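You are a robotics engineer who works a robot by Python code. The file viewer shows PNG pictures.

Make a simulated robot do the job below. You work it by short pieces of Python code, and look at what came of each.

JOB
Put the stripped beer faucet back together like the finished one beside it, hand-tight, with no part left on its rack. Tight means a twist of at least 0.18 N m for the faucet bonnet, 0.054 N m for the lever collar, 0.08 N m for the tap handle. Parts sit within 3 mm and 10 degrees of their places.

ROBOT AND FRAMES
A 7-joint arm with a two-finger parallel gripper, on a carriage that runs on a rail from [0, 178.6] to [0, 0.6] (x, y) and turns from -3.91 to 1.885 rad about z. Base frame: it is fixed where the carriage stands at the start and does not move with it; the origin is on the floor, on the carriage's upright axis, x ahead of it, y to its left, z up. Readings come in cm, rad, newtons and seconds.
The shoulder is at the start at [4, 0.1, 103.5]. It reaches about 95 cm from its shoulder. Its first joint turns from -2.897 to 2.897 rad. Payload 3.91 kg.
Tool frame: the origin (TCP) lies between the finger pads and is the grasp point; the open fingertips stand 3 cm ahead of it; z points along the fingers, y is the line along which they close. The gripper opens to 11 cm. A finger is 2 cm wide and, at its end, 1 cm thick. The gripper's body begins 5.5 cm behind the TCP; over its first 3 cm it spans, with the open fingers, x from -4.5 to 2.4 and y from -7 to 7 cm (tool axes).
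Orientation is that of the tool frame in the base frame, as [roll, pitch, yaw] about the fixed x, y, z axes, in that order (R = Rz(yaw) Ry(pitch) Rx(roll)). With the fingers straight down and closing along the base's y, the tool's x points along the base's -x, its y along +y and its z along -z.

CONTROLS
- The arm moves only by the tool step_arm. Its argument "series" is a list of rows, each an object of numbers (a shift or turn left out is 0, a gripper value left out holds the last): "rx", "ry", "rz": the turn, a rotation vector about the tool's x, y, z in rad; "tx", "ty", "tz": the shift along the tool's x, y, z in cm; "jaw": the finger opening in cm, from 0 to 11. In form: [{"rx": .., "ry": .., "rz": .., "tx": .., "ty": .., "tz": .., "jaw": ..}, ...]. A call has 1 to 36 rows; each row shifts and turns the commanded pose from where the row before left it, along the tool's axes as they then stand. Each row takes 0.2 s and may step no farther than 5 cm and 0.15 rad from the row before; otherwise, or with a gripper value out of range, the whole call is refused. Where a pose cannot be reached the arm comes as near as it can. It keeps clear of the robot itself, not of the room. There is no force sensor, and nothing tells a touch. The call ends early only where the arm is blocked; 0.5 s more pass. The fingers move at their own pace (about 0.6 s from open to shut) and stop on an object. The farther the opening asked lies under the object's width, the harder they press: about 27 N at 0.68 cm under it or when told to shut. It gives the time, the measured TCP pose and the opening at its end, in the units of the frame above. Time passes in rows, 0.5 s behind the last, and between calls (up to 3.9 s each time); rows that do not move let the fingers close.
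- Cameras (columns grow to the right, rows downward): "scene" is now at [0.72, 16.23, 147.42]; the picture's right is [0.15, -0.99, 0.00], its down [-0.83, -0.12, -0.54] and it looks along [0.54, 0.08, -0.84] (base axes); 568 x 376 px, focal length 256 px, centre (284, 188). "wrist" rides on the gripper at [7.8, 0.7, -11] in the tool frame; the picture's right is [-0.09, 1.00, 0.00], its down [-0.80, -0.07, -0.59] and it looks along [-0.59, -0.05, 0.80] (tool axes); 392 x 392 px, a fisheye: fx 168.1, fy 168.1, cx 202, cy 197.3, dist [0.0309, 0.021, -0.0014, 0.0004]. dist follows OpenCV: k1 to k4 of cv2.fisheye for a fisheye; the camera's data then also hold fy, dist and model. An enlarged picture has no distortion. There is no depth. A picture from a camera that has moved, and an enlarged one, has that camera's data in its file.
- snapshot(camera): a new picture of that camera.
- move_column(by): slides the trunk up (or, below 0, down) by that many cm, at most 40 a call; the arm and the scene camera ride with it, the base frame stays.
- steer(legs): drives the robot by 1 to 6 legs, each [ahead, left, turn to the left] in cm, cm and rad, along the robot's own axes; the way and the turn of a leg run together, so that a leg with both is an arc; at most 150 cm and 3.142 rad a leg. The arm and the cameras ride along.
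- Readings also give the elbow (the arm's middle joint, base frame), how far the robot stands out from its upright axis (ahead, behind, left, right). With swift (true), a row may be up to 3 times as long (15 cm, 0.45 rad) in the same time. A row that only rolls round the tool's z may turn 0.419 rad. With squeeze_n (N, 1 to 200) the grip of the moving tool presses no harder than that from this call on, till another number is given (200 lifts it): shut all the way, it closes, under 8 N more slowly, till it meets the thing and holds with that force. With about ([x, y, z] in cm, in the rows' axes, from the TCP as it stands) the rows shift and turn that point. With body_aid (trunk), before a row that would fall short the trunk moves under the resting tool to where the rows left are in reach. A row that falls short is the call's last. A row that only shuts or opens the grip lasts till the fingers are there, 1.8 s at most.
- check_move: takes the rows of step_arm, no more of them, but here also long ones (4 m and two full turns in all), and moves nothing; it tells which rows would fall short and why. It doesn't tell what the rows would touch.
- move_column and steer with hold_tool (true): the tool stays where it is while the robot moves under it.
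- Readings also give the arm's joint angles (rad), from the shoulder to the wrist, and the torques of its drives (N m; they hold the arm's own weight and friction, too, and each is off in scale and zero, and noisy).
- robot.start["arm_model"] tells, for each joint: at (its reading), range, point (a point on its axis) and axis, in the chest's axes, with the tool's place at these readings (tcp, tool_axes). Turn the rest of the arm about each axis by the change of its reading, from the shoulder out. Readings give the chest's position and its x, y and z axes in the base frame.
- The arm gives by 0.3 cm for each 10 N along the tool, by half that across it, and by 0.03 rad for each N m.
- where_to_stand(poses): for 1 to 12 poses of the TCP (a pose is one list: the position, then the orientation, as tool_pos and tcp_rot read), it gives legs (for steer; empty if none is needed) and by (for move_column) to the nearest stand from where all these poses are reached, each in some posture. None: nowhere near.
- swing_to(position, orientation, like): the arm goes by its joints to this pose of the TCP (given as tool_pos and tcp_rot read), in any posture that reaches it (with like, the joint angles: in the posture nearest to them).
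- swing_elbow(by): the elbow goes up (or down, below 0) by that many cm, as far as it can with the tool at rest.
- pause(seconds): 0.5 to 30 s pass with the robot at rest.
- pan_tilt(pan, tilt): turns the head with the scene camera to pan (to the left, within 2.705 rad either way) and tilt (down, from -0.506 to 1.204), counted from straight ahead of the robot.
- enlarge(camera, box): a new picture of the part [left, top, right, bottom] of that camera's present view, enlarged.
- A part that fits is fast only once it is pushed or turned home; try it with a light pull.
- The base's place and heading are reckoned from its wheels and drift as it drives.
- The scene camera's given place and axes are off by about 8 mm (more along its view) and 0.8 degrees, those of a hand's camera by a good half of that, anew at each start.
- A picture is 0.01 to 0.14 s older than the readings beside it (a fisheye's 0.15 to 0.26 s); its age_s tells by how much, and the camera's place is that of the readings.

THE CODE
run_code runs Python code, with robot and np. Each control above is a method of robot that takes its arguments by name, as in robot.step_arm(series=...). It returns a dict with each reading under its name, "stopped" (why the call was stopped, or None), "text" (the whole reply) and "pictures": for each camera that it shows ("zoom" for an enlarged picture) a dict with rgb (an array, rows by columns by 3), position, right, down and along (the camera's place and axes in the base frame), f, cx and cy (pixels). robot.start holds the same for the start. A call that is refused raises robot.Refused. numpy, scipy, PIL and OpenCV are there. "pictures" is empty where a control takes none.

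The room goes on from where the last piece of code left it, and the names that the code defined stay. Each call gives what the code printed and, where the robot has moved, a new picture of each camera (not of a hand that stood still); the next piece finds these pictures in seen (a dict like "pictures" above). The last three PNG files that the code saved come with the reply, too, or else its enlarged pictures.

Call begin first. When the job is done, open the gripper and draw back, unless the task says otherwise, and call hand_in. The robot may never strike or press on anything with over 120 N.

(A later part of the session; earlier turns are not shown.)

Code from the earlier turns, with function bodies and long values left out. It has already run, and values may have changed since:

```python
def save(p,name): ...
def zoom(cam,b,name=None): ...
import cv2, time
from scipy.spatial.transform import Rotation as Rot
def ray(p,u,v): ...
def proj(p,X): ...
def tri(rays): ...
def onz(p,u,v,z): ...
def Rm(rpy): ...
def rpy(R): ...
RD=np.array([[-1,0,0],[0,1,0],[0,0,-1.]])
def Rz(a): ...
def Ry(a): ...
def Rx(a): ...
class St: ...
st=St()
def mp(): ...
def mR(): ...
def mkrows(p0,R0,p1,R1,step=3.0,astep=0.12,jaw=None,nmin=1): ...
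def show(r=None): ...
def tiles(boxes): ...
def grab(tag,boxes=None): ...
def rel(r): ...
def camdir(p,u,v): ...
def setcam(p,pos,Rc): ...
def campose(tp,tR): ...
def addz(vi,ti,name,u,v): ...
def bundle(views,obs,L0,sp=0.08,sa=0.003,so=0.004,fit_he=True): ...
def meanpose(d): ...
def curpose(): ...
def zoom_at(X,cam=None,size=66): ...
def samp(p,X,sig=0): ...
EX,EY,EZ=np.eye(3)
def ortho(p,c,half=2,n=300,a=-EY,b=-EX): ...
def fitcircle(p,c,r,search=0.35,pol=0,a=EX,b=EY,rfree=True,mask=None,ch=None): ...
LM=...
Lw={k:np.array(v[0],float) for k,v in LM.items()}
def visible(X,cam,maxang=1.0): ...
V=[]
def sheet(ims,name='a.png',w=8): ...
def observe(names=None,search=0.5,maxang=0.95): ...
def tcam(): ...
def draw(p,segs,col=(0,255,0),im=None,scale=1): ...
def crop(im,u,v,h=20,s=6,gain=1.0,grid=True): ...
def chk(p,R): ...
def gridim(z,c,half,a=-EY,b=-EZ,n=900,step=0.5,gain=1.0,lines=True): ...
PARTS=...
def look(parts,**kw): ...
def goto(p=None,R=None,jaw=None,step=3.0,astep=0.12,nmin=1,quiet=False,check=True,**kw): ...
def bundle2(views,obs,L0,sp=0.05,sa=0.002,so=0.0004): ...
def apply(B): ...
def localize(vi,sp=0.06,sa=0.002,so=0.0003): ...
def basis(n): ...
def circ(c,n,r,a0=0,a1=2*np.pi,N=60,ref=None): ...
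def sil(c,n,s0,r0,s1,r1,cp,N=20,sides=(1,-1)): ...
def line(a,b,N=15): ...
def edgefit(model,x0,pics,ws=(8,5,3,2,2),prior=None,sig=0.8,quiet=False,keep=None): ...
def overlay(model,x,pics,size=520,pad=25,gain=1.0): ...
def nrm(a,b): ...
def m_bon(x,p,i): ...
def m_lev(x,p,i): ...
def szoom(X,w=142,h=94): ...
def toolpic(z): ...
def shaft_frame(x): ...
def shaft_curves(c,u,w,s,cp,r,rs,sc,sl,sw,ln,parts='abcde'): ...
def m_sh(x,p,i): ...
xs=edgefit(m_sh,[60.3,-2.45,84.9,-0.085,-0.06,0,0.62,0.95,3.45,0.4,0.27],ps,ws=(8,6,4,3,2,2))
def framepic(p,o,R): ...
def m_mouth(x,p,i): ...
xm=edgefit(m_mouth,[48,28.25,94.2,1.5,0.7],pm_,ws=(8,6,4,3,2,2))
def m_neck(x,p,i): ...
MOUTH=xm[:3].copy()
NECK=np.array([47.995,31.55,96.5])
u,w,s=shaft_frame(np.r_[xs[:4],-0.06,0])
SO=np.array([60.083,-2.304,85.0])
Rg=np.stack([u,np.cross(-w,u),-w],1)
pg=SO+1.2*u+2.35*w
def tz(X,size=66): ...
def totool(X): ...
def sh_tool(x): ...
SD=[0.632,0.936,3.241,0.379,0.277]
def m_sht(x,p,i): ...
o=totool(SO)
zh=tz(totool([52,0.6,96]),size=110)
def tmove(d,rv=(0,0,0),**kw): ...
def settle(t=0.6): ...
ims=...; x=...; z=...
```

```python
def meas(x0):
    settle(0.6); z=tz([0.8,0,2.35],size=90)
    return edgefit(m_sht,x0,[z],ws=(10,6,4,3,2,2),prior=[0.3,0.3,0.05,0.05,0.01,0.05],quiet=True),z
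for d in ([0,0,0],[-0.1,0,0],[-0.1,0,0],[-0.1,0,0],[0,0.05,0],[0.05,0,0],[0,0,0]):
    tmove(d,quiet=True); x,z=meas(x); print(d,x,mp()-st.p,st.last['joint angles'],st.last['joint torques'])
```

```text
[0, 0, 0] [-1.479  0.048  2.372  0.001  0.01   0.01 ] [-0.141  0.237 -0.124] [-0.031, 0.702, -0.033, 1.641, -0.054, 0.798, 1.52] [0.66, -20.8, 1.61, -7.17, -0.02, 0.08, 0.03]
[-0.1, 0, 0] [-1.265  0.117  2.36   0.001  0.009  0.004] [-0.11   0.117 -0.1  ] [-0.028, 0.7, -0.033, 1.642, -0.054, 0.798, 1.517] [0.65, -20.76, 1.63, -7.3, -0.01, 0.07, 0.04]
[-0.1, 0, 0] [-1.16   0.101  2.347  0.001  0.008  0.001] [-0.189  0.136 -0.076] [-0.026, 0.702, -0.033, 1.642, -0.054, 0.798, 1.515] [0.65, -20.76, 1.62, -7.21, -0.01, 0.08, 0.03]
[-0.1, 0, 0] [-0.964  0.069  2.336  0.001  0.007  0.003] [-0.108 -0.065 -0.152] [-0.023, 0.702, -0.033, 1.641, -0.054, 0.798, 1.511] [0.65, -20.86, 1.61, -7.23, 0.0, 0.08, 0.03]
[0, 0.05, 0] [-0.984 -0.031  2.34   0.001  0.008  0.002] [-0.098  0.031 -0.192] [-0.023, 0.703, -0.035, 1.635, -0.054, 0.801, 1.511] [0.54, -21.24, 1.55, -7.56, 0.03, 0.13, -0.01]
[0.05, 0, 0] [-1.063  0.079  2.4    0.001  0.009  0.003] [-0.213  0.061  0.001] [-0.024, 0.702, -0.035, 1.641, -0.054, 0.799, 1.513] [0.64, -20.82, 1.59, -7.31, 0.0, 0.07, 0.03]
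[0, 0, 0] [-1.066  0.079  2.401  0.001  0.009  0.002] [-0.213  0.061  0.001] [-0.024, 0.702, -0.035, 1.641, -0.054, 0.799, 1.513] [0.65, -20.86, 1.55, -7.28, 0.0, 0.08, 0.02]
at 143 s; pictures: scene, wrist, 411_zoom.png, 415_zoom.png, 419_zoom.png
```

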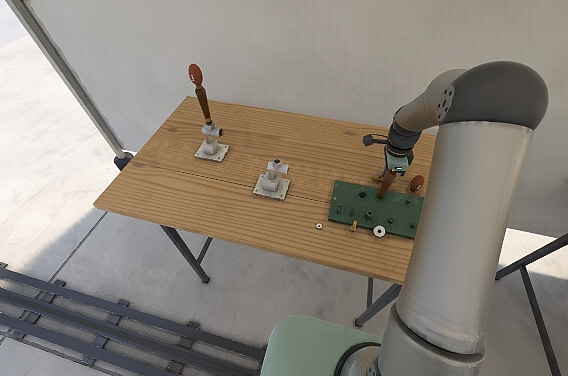

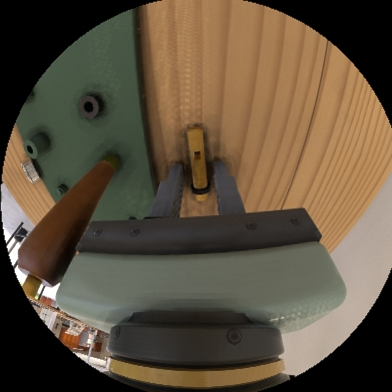

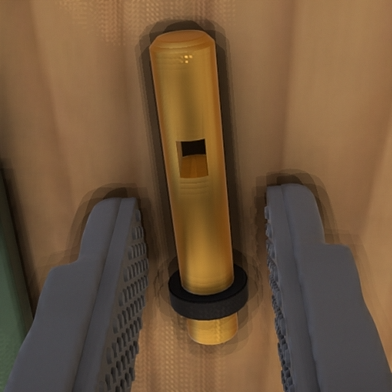

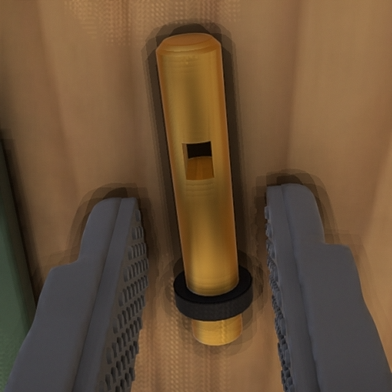

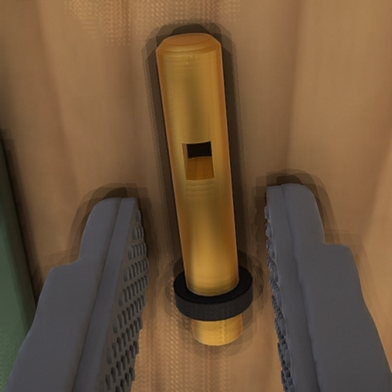

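```python
for it in range(4):
    e=np.array([x[0]+1.25,x[1],0])
    if abs(e[0])<0.1 and abs(e[1])<0.05: break
    tmove(e*0.6,quiet=True); x,z=meas(x); print(x)
ims=overlay(m_sht,x,[z],pad=60)
if abs(x[1])<0.1 and abs(x[0]+1.27)<0.15:
    goto(jaw=1.7,nmin=3,quiet=True)
    r=goto(jaw=0,squeeze_n=20); print(settle(1.0), st.last['finger_gap'])
    x,z=meas(x); print(x)
    ims+=overlay(m_sht,x,[z],pad=60)
sheet(ims)
```

```text
[-1.177 -0.003  2.406  0.001  0.008  0.002]
t 146.1 pos [59.97, -1.0, 87.25] err [-0.16   0.097 -0.013] aerr [-0.002  0.003  0.003] gap 1.17 q [-0.026, 0.702, -0.035, 1.637, -0.054, 0.801, 1.515] stop None
[  0.66 -20.78   1.64  -7.29   0.01   0.07   0.02] 1.17
[-1.176  0.015  2.407 -0.003  0.009 -0.002]
at 148 s; pictures: scene, wrist, a.png
```

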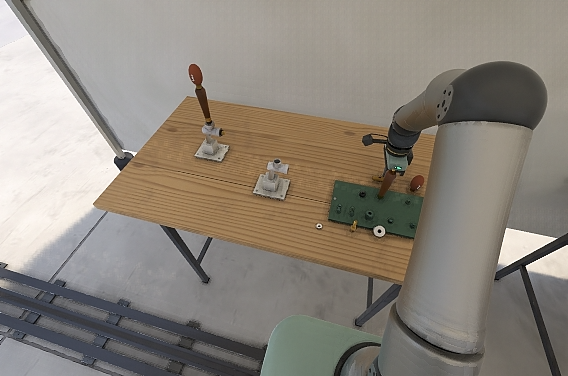

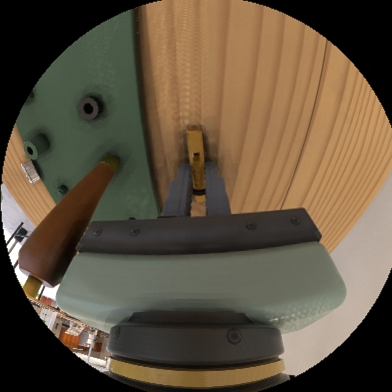

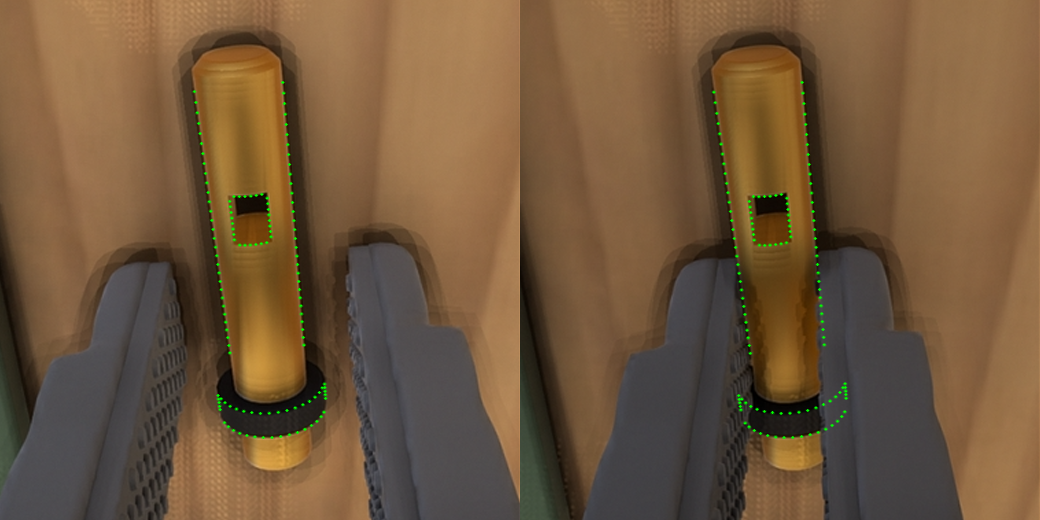

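```python
goto(st.p+[0,0,1.0],step=0.5)
x,z=meas(x); print(x)
goto(st.p+[0.15,0,17],step=2)
RY=Rz(-np.pi/2)@RD
goto([50,18,105],RY,step=2.5)
goto([48,22,96.5],RY,step=2)
x,z=meas(x); print(x,st.last['joint torques'],st.last['finger_gap'])
XH=x.copy()
sheet(overlay(m_sht,x,[z],pad=90))
```

```text
t 148.4 pos [60.0, -1.02, 88.22] err [-0.13   0.077 -0.043] aerr [-0.002  0.003  0.003] gap 1.17 q [-0.028, 0.686, -0.035, 1.634, -0.052, 0.819, 1.513] stop None
[-1.179  0.016  2.408 -0.004  0.011  0.002]
t 151.4 pos [60.0, -1.2, 105.2] err [-0.28  -0.103 -0.063] aerr [-0.     0.002 -0.   ] gap 0.0 q [-0.035, 0.485, -0.052, 1.461, -0.04, 1.192, 1.482] stop None
t 153.8 pos [49.88, 17.98, 104.94] err [-0.12 -0.02 -0.06] aerr [-0.002  0.005  0.001] gap 0.0 q [-0.325, 0.318, 0.061, 1.724, -0.024, 1.105, 1.962] stop None
t 155.2 pos [47.98, 22.23, 96.41] err [-0.02  0.23 -0.09] aerr [-0.002  0.005  0.001] gap 0.0 q [-0.408, 0.424, 0.07, 1.827, -0.04, 0.897, 2.066] stop None
[-2.447 -0.056  3.991 -0.025  0.245 -0.297] [0.73, -17.14, 2.07, -7.68, 0.04, 0.08, 0.02] 0.0
at 156 s; pictures: scene, wrist, a.png
```

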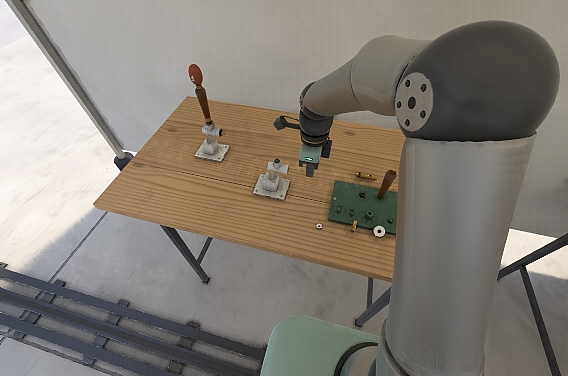

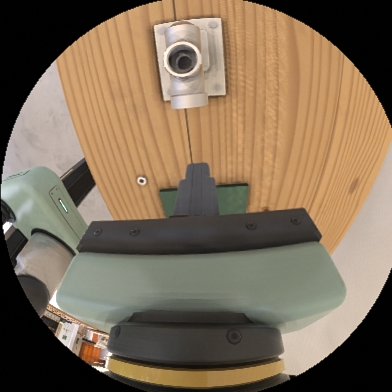

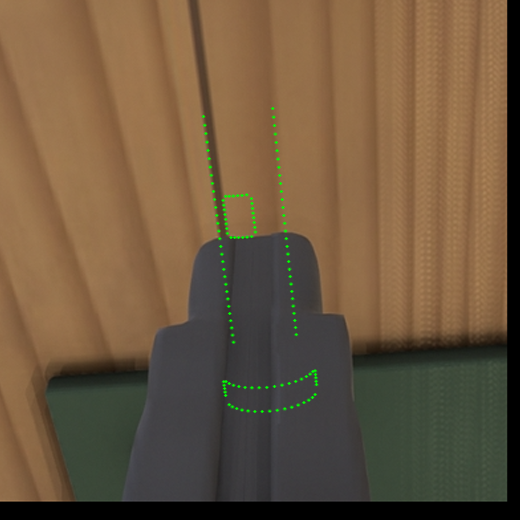

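```python
save(szoom([56,3,88],w=120,h=80),'b.png')
goto([50,18,105],RY,jaw=6)
goto([59,5,105],RY)
PARTS['shaft']=[59,6,84.7]
ims=look(['shaft','ball','collar','htop'],names=['washer','scr1','scr2','b3','b4']); localize(len(V)-1)
sheet([z['rgb'] for z in V[-1]['parts'].values()],w=4)
```

```text
t 157.2 pos [49.99, 18.38, 104.92] err [-0.01  0.38 -0.08] aerr [-0.002  0.005 -0.001] gap 6.04 q [-0.339, 0.323, 0.049, 1.716, -0.019, 1.108, 1.962] stop None
t 158.9 pos [58.56, 5.06, 105.1] err [-0.44  0.06  0.1 ] aerr [-0.     0.005  0.001] gap 6.04 q [-0.112, 0.464, -0.028, 1.499, 0.012, 1.183, 1.651] stop None
view 24 n 3 true-cmd [-0.214  0.069  0.047] [-0.385  4.445  0.028] res [0.12  0.143 0.099]
at 160 s; pictures: scene, wrist, b.png, a.png
```

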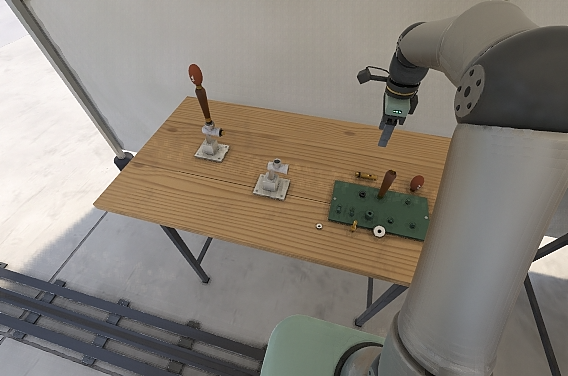

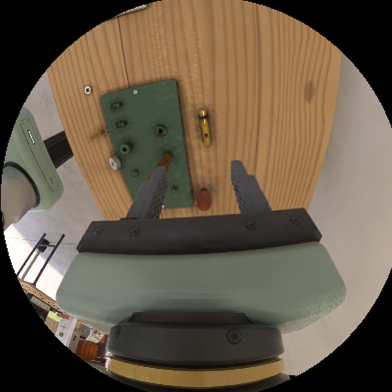

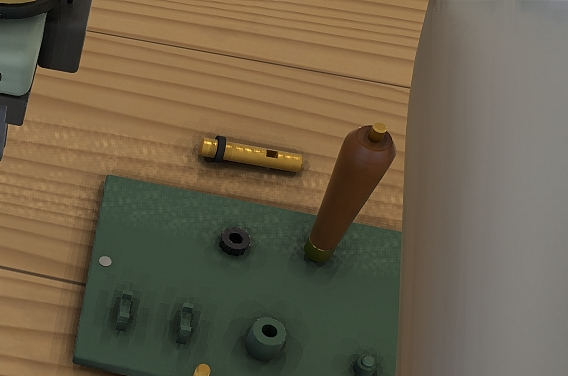

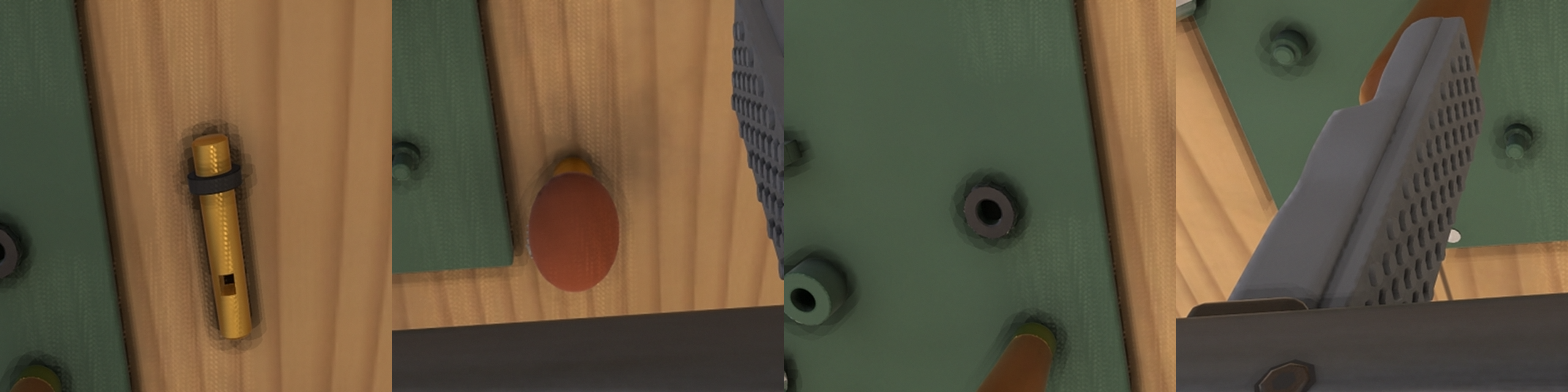

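```python
st.p=st.p+np.array([-0.1,0.07,0]); st.R=Rot.from_rotvec([-0.001,0.003,0.001]).as_matrix()@st.R
goto([61,6,104],RD)
ims=look(['shaft','htop'],names=['washer','scr1','scr2','b3','b4']); localize(len(V)-1)
goto([60,7,100],Rz(np.pi/2)@RD)
ims=look(['shaft','htop'],names=['washer','scr1','scr2','b3','b4']); localize(len(V)-1)
ps=[V[i]['parts']['shaft'] for i in (-3,-2,-1)]
sheet([gridim(p,[59,6,84.85],4.5,b=-EX,n=520) for p in ps])
```

```text
t 162.7 pos [61.13, 6.07, 104.06] err [0.13 0.07 0.06] aerr [-0.004 -0.004 -0.005] gap 6.04 q [0.103, 0.545, 0.305, 1.428, -0.173, 1.192, 0.229] stop None
view 25 n 2 true-cmd [-0.023 -0.022 -0.045] [-4.925 -3.26  -5.972] res [0.1   0.075]
t 166.5 pos [59.97, 7.11, 99.97] err [-0.03  0.11 -0.03] aerr [ 0.001 -0.008 -0.002] gap 6.04 q [0.311, 0.621, 0.642, 1.518, -0.396, 1.127, -1.157] stop None
view 26 n 1 true-cmd [ 0.039  0.128 -0.004] [ 2.132 -3.45  -4.615] res [0.076]
at 167 s; pictures: scene, wrist, a.png
```

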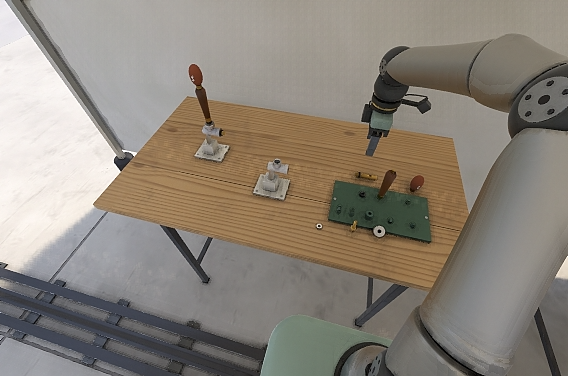

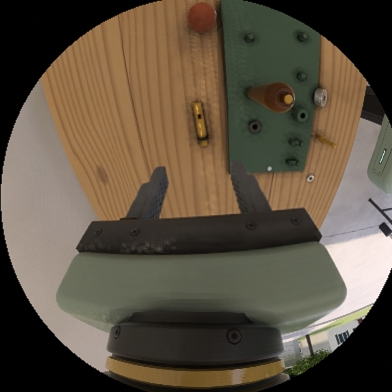

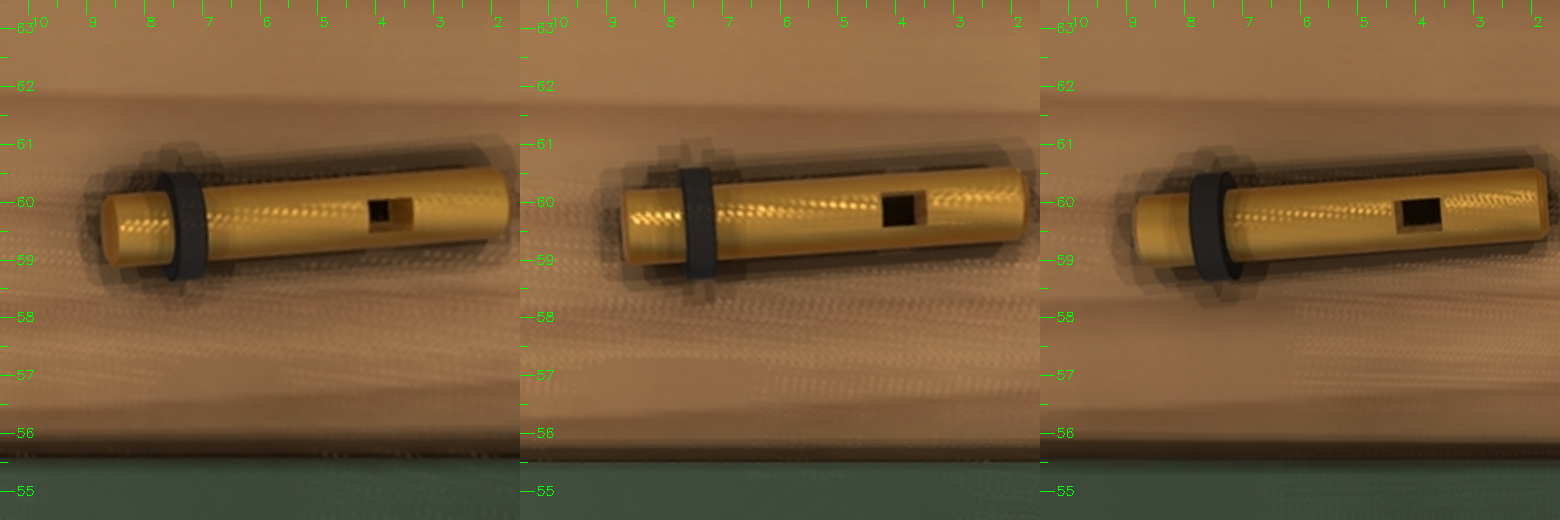

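```python
def shaft_frame2(x):
    u=np.array([x[3],-1,x[4]]);u/=np.linalg.norm(u); s=np.cross(u,EZ); s/=np.linalg.norm(s); w=np.cross(s,u)
    return u,np.cos(x[5])*w+np.sin(x[5])*s,np.cos(x[5])*s-np.sin(x[5])*w
def m_sh2(x,p,i):
    u,w,s=shaft_frame2(x); return shaft_curves(x[:3],u,w,s,p['position'],*SD,5.5)
xs2=edgefit(m_sh2,[59.62,7.2,85.0,0.07,-0.06,0.1],ps,ws=(8,6,4,3,2,2))
ims=overlay(m_sh2,xs2,ps,pad=40)
u,w,s=shaft_frame2(np.r_[xs2[:4],-0.06,0]); SO=np.array([xs2[0],xs2[1],85.0])
Rg=np.stack([u,np.cross(-w,u),-w],1); pg=SO+1.55*u+2.25*w
goto(pg+[0,0,10],Rg,jaw=2.8)
goto(pg-2.5*Rg[:,2],Rg,step=1.5)
o=totool(SO); print(o); settle()
z=tz(o+[2,0,0],size=80)
x=edgefit(m_sht,[*o,0,0,xs2[5]],[z],ws=(10,6,4,3,2,2),prior=[0.3,0.3,0.05,0.05,0.01,0.05])
sheet(ims+overlay(m_sht,x,[z],pad=60),w=4)
```

```text
x [59.602  7.152 84.993  0.075 -0.049  0.147] 
 sd [0.004 0.005 0.016 0.001 0.006 0.01 ] med 0.314 inl 0.77
t 167.9 pos [59.94, 5.39, 97.16] err [ 0.212 -0.085  0.007] aerr [-0.001  0.001  0.   ] gap 3.43 q [0.38, 0.66, 0.667, 1.564, -0.38, 1.058, -1.278] stop None
t 169.7 pos [59.94, 5.05, 89.37] err [ 0.201 -0.276 -0.279] aerr [-0.003  0.002 -0.002] gap 2.75 q [0.347, 0.761, 0.604, 1.621, -0.443, 0.904, -1.244] stop None
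[-1.716  0.082  4.615]
x [-1.791  0.092  4.56  -0.003  0.015  0.139] 
 sd [0.017 0.003 0.024 0.001 0.006 0.01 ] med 0.123 inl 0.9
at 170 s; pictures: scene, wrist
```

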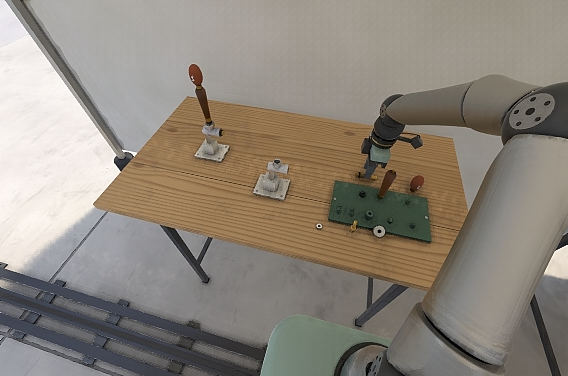

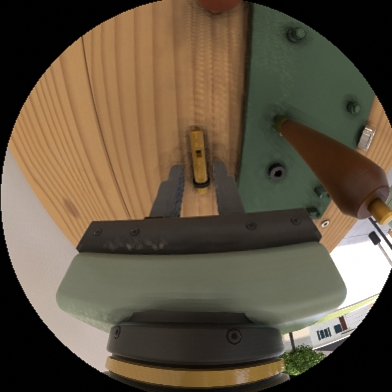

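```python
tgt=np.array([-1.55,0,2.27])
tmove([x[0]-tgt[0],x[1],x[2]-2.7],step=0.8,quiet=True); x[:3]=[-1.55,0,2.7]; x,z=meas(x); print(x)
for it in range(5):
    e=x[:3]-tgt
    if abs(e[0])<0.12 and abs(e[1])<0.05 and abs(e[2])<0.06: break
    tmove(e*0.7,quiet=True); x[:3]-=0.7*e; x,z=meas(x); print(x,st.last['joint torques'])
goto(jaw=1.7,nmin=3,quiet=True)
r=goto(jaw=0,squeeze_n=200); print(settle(1.0), st.last['finger_gap'])
x,z=meas(x); print(x); ims=overlay(m_sht,x,[z],pad=60)
goto(st.p+[0,0,0.8],step=0.4,quiet=True)
for i in range(4):
    settle(2); x,z=meas(x); print(st.last['t'],x,st.last['finger_gap'],st.last['joint torques'])
ims+=overlay(m_sht,x,[z],pad=60)
sheet(ims)
```

```text
[-1.399  0.024  2.781 -0.003  0.013  0.132]
[-1.414  0.023  2.49  -0.003  0.013  0.131] [0.71, -20.54, 5.75, -6.74, 0.07, 0.06, 0.03]
[-1.542 -0.059  2.298 -0.003  0.013  0.134] [0.67, -20.41, 5.76, -6.7, 0.07, 0.06, 0.03]
[-1.523  0.041  2.294 -0.003  0.013  0.135] [0.75, -20.42, 5.77, -6.69, 0.07, 0.07, 0.03]
t 176.7 pos [59.87, 5.52, 87.1] err [ 0.228  0.024 -0.164] aerr [ 0.     0.002 -0.002] gap 1.15 q [0.33, 0.792, 0.583, 1.634, -0.461, 0.86, -1.225] stop None
[  0.67 -20.66   5.75  -6.88   0.05   0.07   0.05] 1.15
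[-1.513 -0.     2.293 -0.003  0.008  0.177]
181.6 [-1.515  0.003  2.294 -0.003  0.01   0.184] 1.15 [0.7, -20.55, 5.8, -6.96, 0.07, 0.06, 0.03]
184.2 [-1.518  0.001  2.298 -0.003  0.01   0.185] 1.15 [0.6, -20.58, 5.81, -6.94, 0.08, 0.07, 0.01]
186.8 [-1.518  0.001  2.296 -0.002  0.011  0.184] 1.15 [0.66, -20.54, 5.79, -6.98, 0.07, 0.07, 0.03]
189.4 [-1.518  0.001  2.298 -0.002  0.011  0.183] 1.15 [0.73, -20.57, 5.78, -6.88, 0.07, 0.07, 0.03]
at 189 s; pictures: scene, wrist, a.png
```

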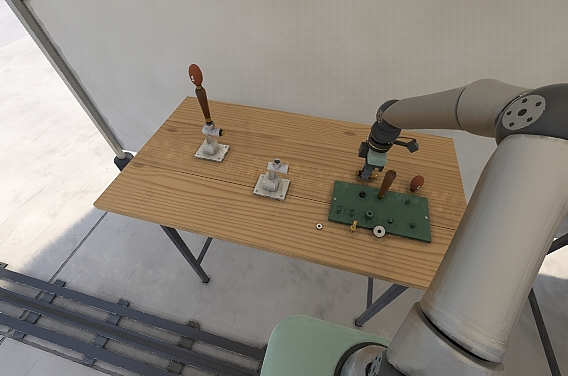

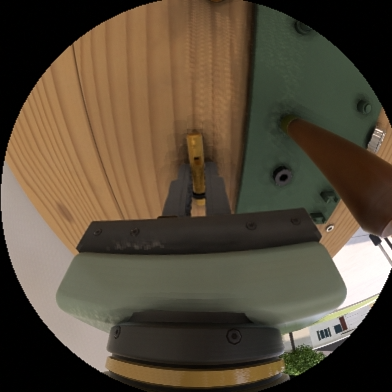

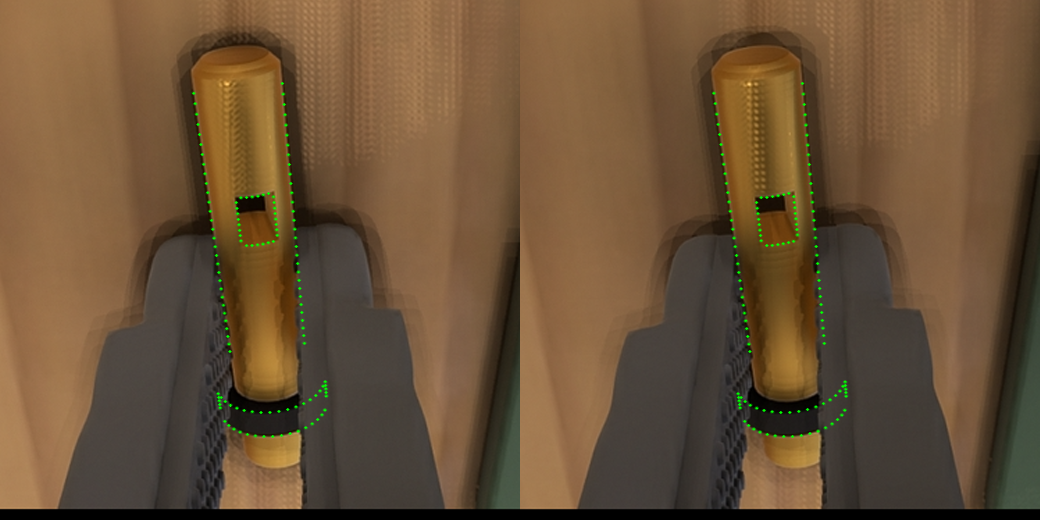

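```python
def held(x,tol=0.08):
    x2,z=meas(x); g=st.last['finger_gap']; print(st.last['t'],mp(),x2,g)
    if g<1.0 or np.abs(x2[:3]-x[:3]).max()>tol: raise RuntimeError('moved in grip')
    return x2
for d in ([0,0,1.0],[0,4,0.5],[0,6,0],[0,4,1],[0,0,2],[0,0,2],[0,0,2]):
    goto(st.p+d,step=0.8,quiet=True); x=held(x)
```

```text
190.8 [59.74  5.53 88.91] [-2.291 -0.105  3.041 -0.03   0.309  0.245] 1.15
Traceback (most recent call last):
  File "code44", line 7, in <module>
    goto(st.p+d,step=0.8,quiet=True); x=held(x)
                                        ~~~~^^^
  File "code44", line 4, in held
    if g<1.0 or np.abs(x2[:3]-x[:3]).max()>tol: raise RuntimeError('moved in grip')
                                                ^^^^^^^^^^^^^^^^^^^^^^^^^^^^^^^^^^^
RuntimeError: moved in grip
at 191 s; pictures: scene, wrist, 523_zoom.png
```

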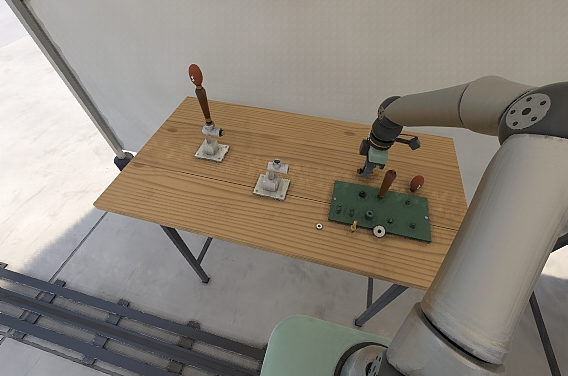

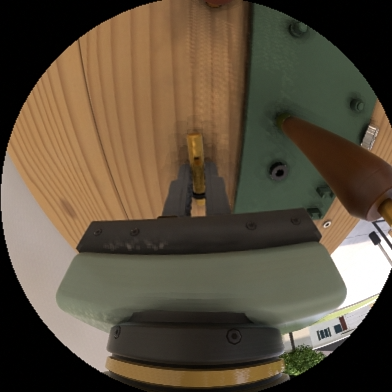

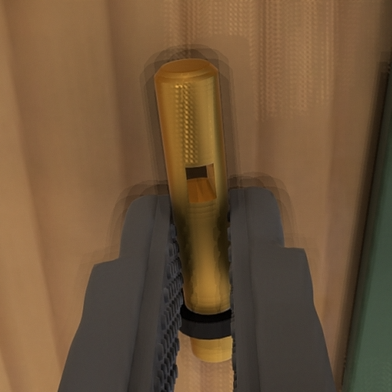

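```python
z_old=z
settle(1); z=tz([0.8,0,2.35],size=90)
def m_sht2(x,p,i):
    u,w,s=sh_tool(x); c=x[:3]; cp=p['position']; r=SD[0]
    out=sil(c,u,2.8,r,5.2,r,cp,N=24)+shaft_curves(c,u,w,s,cp,*SD,5.5,parts='d')
    out.append(circ(c,u,SD[1],-0.45,0.45,12,ref=cp)); out.append(circ(c-0.5*u,u,SD[1],-0.45,0.45,12,ref=cp))
    out.append(circ(c+5.5*u,u,0.5,np.pi-1,np.pi+1,12,ref=cp))
    return out
xo=edgefit(m_sht2,x,[z_old],ws=(8,6,4,3,2,2),prior=[0.5,0.3,0.5,0.05,0.2,0.1])
xx=edgefit(m_sht2,xo+[0,0,0.2,0,0.03,0],[z],ws=(12,8,6,4,3,2,2),prior=[0.5,0.3,0.5,0.05,0.2,0.1])
sheet([cv2.resize(a['rgb'],(784,784),interpolation=cv2.INTER_CUBIC) for a in (z_old,z)],'b.png')
sheet(overlay(m_sht2,xo,[z_old],pad=60)+overlay(m_sht2,xx,[z],pad=60))
save(szoom([59.5,5,86],w=95,h=63),'c.png')
print(st.last['joint torques'])
```

```text
x [-1.575 -0.01   2.39   0.    -0.012  0.187] 
 sd [0.009 0.009 0.01  0.002 0.007 0.014] med 0.119 inl 0.91
x [-1.639 -0.007  2.435 -0.008  0.042  0.178] 
 sd [0.011 0.014 0.016 0.003 0.005 0.011] med 0.269 inl 0.82
[0.65, -20.44, 5.74, -7.07, 0.06, 0.07, 0.03]
at 192 s; pictures: scene, wrist, b.png, a.png, c.png
```

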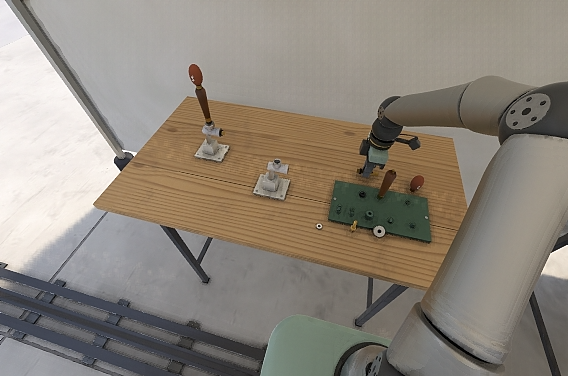

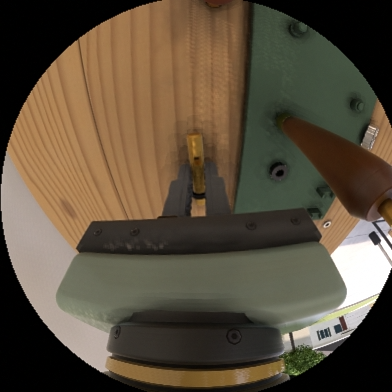

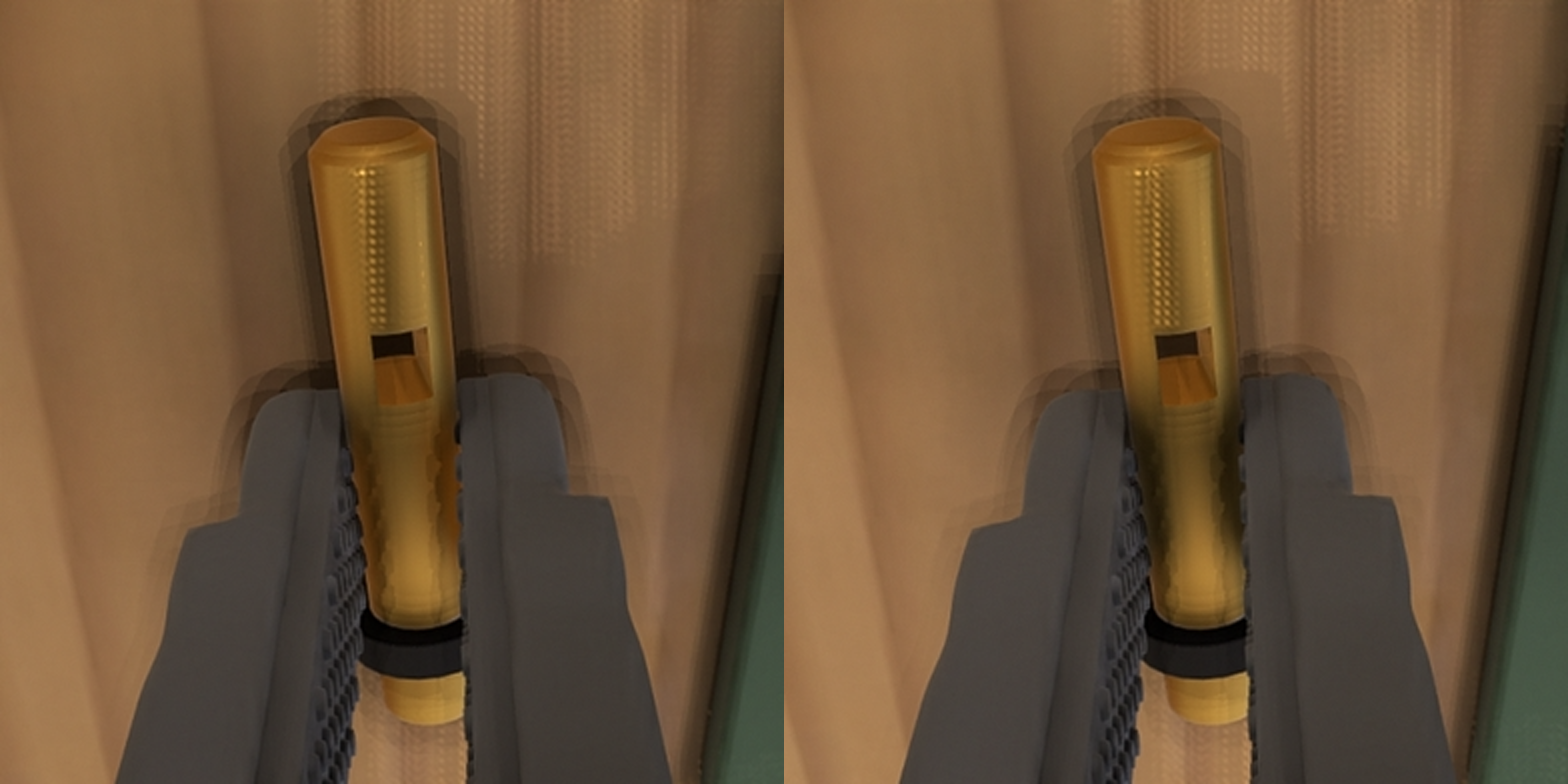

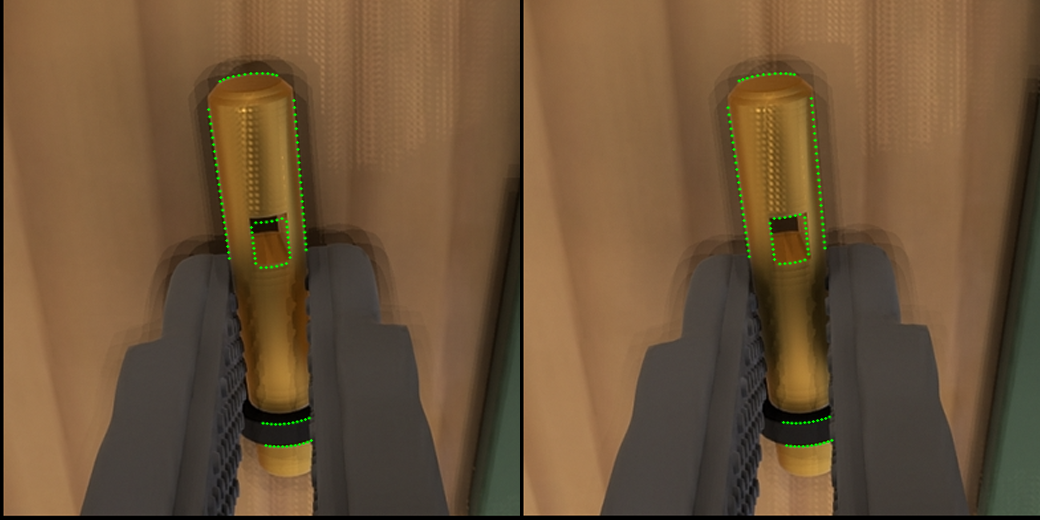

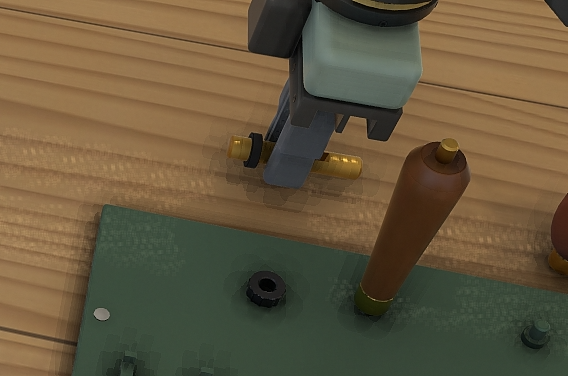

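```python
XH=np.array([-1.518,0.001,2.297,-0.002,0.011,0.183])
def m_sht3(x,p,i): return m_sht2(x,p,i)[:-1]
def held(tol=0.1):
    settle(0.5); z=tz([0.8,0,2.35],size=90)
    x2=edgefit(m_sht3,XH,[z],ws=(3,2,2),prior=[0.3,0.3,0.05,0.05,0.01,0.05],quiet=True)
    g=st.last['finger_gap']; print(st.last['t'],mp(),x2,g)
    if g<1.0 or np.abs(x2[:3]-XH[:3]).max()>tol: raise RuntimeError('moved in grip')
    return z
for d in ([0,4,0.5],[0,6,0],[0,4,1],[0,0,2],[0,0,2],[0,0,2]):
    goto(st.p+d,step=0.8,quiet=True); z=held()
save(z,'a.png')
```

```text
194.0 [59.71  9.39 89.32] [-1.617 -0.006  2.409 -0.006  0.035  0.22 ] 1.15
Traceback (most recent call last):
  File "code46", line 11, in <module>
    goto(st.p+d,step=0.8,quiet=True); z=held()
                                        ~~~~^^
  File "code46", line 8, in held
    if g<1.0 or np.abs(x2[:3]-XH[:3]).max()>tol: raise RuntimeError('moved in grip')
                                                 ^^^^^^^^^^^^^^^^^^^^^^^^^^^^^^^^^^^
RuntimeError: moved in grip
at 194 s; pictures: scene, wrist, 533_zoom.png
```

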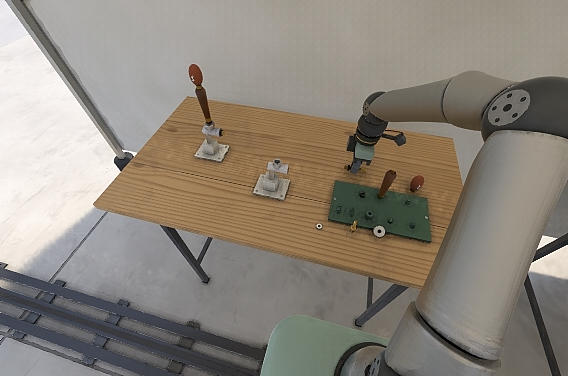

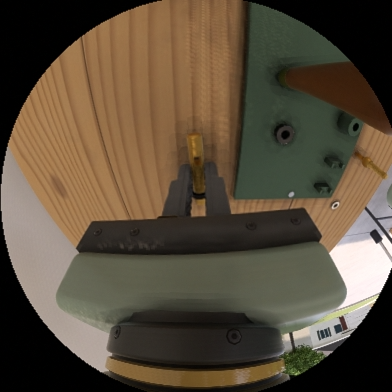

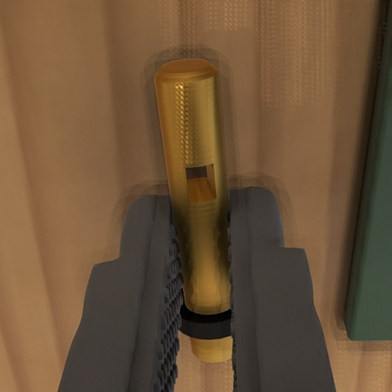

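```python
def shift(a,b,box,m=12):
    l,t,r,bt=box; A=cv2.cvtColor(a['rgb'],cv2.COLOR_RGB2GRAY).astype(np.float32); Bq=cv2.cvtColor(b['rgb'],cv2.COLOR_RGB2GRAY).astype(np.float32)
    s=cv2.matchTemplate(Bq[t-m:bt+m,l-m:r+m],A[t:bt,l:r],cv2.TM_CCOEFF_NORMED); j,i=np.unravel_index(s.argmax(),s.shape)
    def sub(v,k): return 0 if k in(0,len(v)-1) else 0.5*(v[k-1]-v[k+1])/(v[k-1]-2*v[k]+v[k+1])
    return np.array([i-m+sub(s[j],i),j-m+sub(s[:,i],j),s.max()])
ZREF=z_old
def held():
    settle(0.5); z=tz([0.8,0,2.35],size=90); a=shift(ZREF,z,(178,158,222,208)); b=shift(ZREF,z,(185,300,230,350))
    g=st.last['finger_gap']; print(st.last['t'],mp(),a,b,g)
    if g<1.0 or abs(b[:2]).max()>2: raise RuntimeError('moved in grip')
    return z
held()
for d in ([0,6,0],[0,4,1],[0,0,2],[0,0,2],[0,0,2]):
    goto(st.p+d,step=0.8,quiet=True); z=held()
save(z,'a.png')
```

```text
194.5 [59.7   9.39 89.32] [0.063 0.051 0.94 ] [ 0.115 -0.026  0.993] 1.15
196.9 [59.8  15.62 89.39] [0.149 0.043 0.933] [ 0.129 -0.035  0.992] 1.15
199.0 [59.72 19.4  90.51] [ 0.3   -0.027  0.753] [ 0.177 -0.046  0.985] 1.15
200.6 [59.69 19.42 92.62] [ 1.414 11.061  0.506] [ 0.194 -0.047  0.984] 1.15
202.1 [59.8  19.46 94.58] [ 1.422 11.466  0.48 ] [ 0.193 -0.048  0.986] 1.15
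203.6 [59.89 19.31 96.76] [ 1.338 12.     0.477] [ 0.205 -0.047  0.985] 1.15
at 204 s; pictures: scene, wrist, a.png
```

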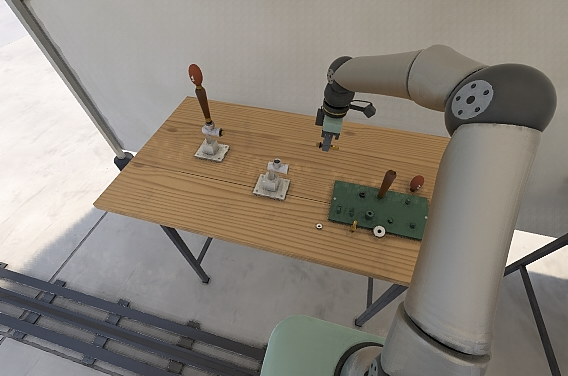

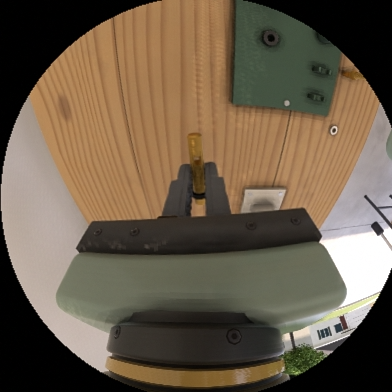

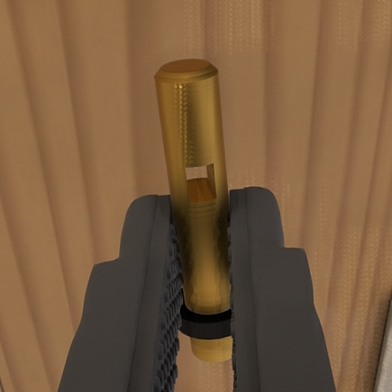

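```python
goto([58,19,97],RD,step=0.8,astep=0.1,quiet=True); held()
goto([56,19,97],RY,step=0.8,astep=0.1,quiet=True); held()
NOSE=XH[:3]+5.5*sh_tool(XH)[0]
# tool orientation that puts the shaft's axis along +y
Rins=RY@Rot.from_rotvec([0,XH[4],-XH[3]]).as_matrix(); print(Rins@sh_tool(XH)[0])
goto(MOUTH-[0,2,0]-Rins@NOSE,Rins,step=0.8); held()
FEAT={}
def circ_h(k,r): return circ(Lw[k],EZ,r,N=36)
def feats(name,cp):
    if name=='mouth':
        out=[circ(MOUTH,EY,1.408,-1.25,1.25,30,ref=cp)]+sil(MOUTH,EY,0.15,1.408,0.8,1.408,cp,N=8)
        return out
    if name=='neck':
        return [circ(NECK-[0,0,0.04],EZ,0.81,N=50)]
    return [circ_h(name,LM[name][1])]
def locate(groups,ws=(5,3,2,2),sp=0.07,sa=0.002,quiet=False,extra=None):
    """groups: list of (zoom centre, size, [feature names]); returns true tool pose"""
    tp0,tR0=curpose(); cam=campose(tp0,tR0)
    pics=[zoom_at(np.array(g[0],float),cam,g[1]) for g in groups]
    def model(x,p,i):
        tp=tp0+x[:3]; tR=Rot.from_rotvec(x[3:]).as_matrix()@tR0; cp=campose(tp,tR)[0]
        return [((c-tp)@tR)@tR0.T+tp0 for nm in groups[i][2] for c in (nm(cp) if callable(nm) else feats(nm,cp))]
    x=edgefit(model,np.zeros(6),pics,ws=ws,prior=np.array([sp]*3+[sa]*3)/3,quiet=True)
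    tp=tp0+x[:3]; tR=Rot.from_rotvec(x[3:]).as_matrix()@tR0
    st.tp=tp; st.tR=tR; st.ov=overlay(model,x,pics,size=470); st.pics=[setcam(p,*campose(tp,tR)) for p in pics]
    if not quiet: print('true',tp,'true-cmd',tp-st.p,Rot.from_matrix(tR@st.R.T).as_rotvec()*1000,'corr',x[:3],x[3:]*1000)
    return tp,tR
GR=[([48,29.8,95.5],80,['mouth','neck']),(Lw['washer'],66,['washer']),([48,33.5,84.9],80,['b1','b2','b3','b4'])]
tp,tR=locate(GR)
print('nose-mouth',tp+tR@NOSE-MOUTH,'axis',tR@sh_tool(XH)[0])
sheet(st.ov)
```

```text
207.9 [58.12 18.96 97.02] [ 0.916 11.499  0.419] [ 0.226 -0.14   0.951] 1.15
211.9 [56.12 18.93 97.  ] [ 1.696 11.376  0.413] [-0.289 -0.063  0.963] 1.15
[0. 1. 0.]
t 214.5 pos [47.85, 22.32, 96.27] err [-0.148 -0.022 -0.113] aerr [-0.001  0.001  0.001] gap 1.15 q [-0.524, 0.421, -0.075, 1.84, 0.052, 0.88, 1.995] stop None
215.0 [47.82 22.33 96.27] [ -2.369 -12.      0.432] [-0.185 -0.089  0.95 ] 1.15
true [47.896 22.292 96.289] true-cmd [-0.102 -0.05  -0.094] [2.033 2.478 1.285] corr [-0.013 -0.044 -0.038] [3.031 1.897 0.073]
nose-mouth [-0.113 -2.045 -0.086] axis [-0.001  1.     0.002]
at 215 s; pictures: scene, wrist, a.png
```

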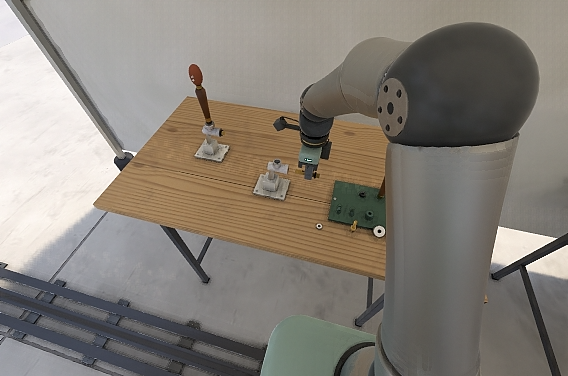

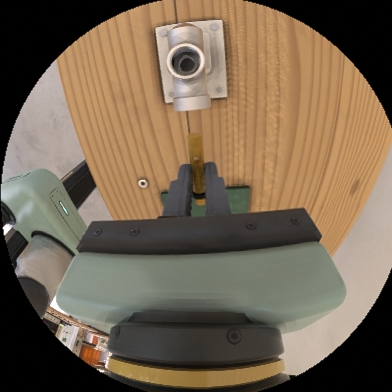

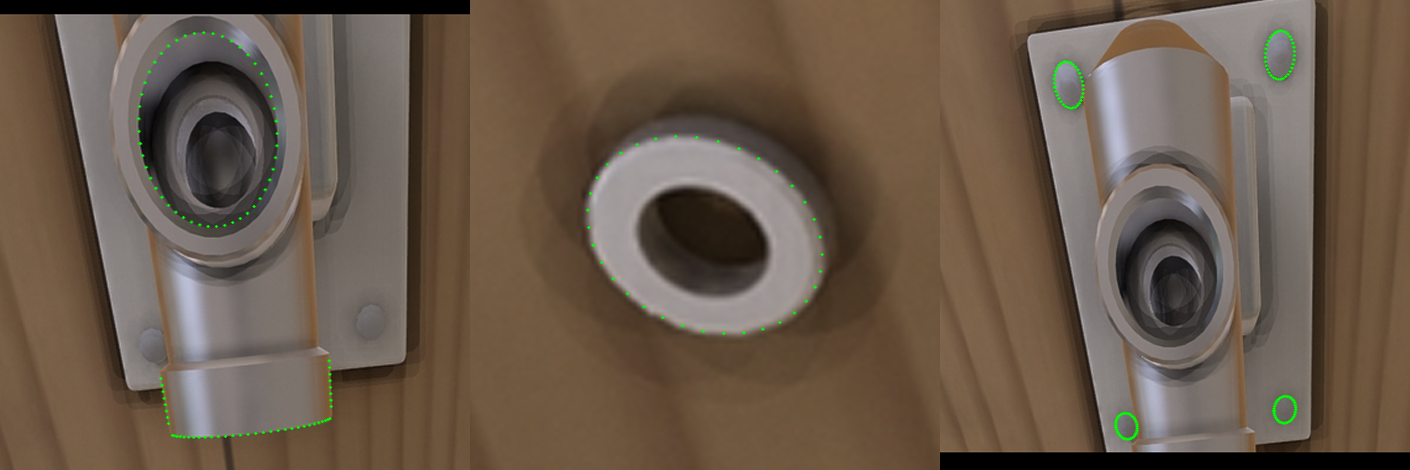

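```python
AM=robot.start['arm_model']
def fk(q):
    R=np.eye(3);t=np.zeros(3);pts=[];axs=[]
    for i in range(7):
        p=R@np.array(AM['point'][i])+t; a=R@np.array(AM['axis'][i]); a/=np.linalg.norm(a); pts.append(p);axs.append(a)
        dR=Rot.from_rotvec(a*(q[i]-AM['at'][i])).as_matrix(); R=dR@R; t=dR@(t-p)+p
    return R@np.array(AM['tcp'])+t,R@np.array(AM['tool_axes']).T,np.array(pts),np.array(axs)
def torq(n=4):
    return np.mean([settle(0.5) for _ in range(n)],0)
def force(dt,at=(0,0,2.3),q=None):
    """force (N, base axes) that the tool exerts, from a change of torques"""
    q=q or st.last['joint angles']; p,R,pts,axs=fk(q); c=p+R@np.array(at,float)
    J=np.cross(axs,(c-pts)/100); w=1/np.array([0.1,0.25,0.1,0.15,0.03,0.04,0.03])
    return np.linalg.lstsq(J*w[:,None],dt*w,rcond=None)[0]
print(fk(st.last['joint angles'])[0]+st.last['chest position'],mp())
def err_nose():
    settle(0.6); tp,tR=locate(GR,quiet=True); e=tp+tR@NOSE-MOUTH; print('nose-mouth',e,'axis',tR@sh_tool(XH)[0],st.last['joint torques']); return e
e=tp+tR@NOSE-MOUTH
goto(st.p-e+[0,-0.45,0],step=0.6,quiet=True); e=err_nose()
for it in range(5):
    if max(abs(e[0]),abs(e[2]))<0.035: break
    goto(st.p+[-0.6*e[0],0.04,-0.6*e[2]],quiet=True); e=err_nose()
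T0=torq()
z=tz([3.5,0,2.3],size=80)
sheet(st.ov+[cv2.resize(z['rgb'],(470,470))])
```

```text
[47.833 22.298 96.292] [47.82 22.33 96.27]
nose-mouth [ 0.164 -0.54   0.092] axis [-0.001  1.     0.004] [0.77, -17.62, 1.53, -7.92, 0.04, 0.07, 0.03]
nose-mouth [ 0.038 -0.47   0.06 ] axis [-0.001  1.     0.004] [0.67, -17.3, 1.54, -7.92, 0.05, 0.03, 0.03]
nose-mouth [ 0.016 -0.369  0.035] axis [-0.001  1.     0.004] [0.66, -17.55, 1.57, -7.85, 0.05, 0.06, 0.04]
at 221 s; pictures: scene, wrist, a.png
```

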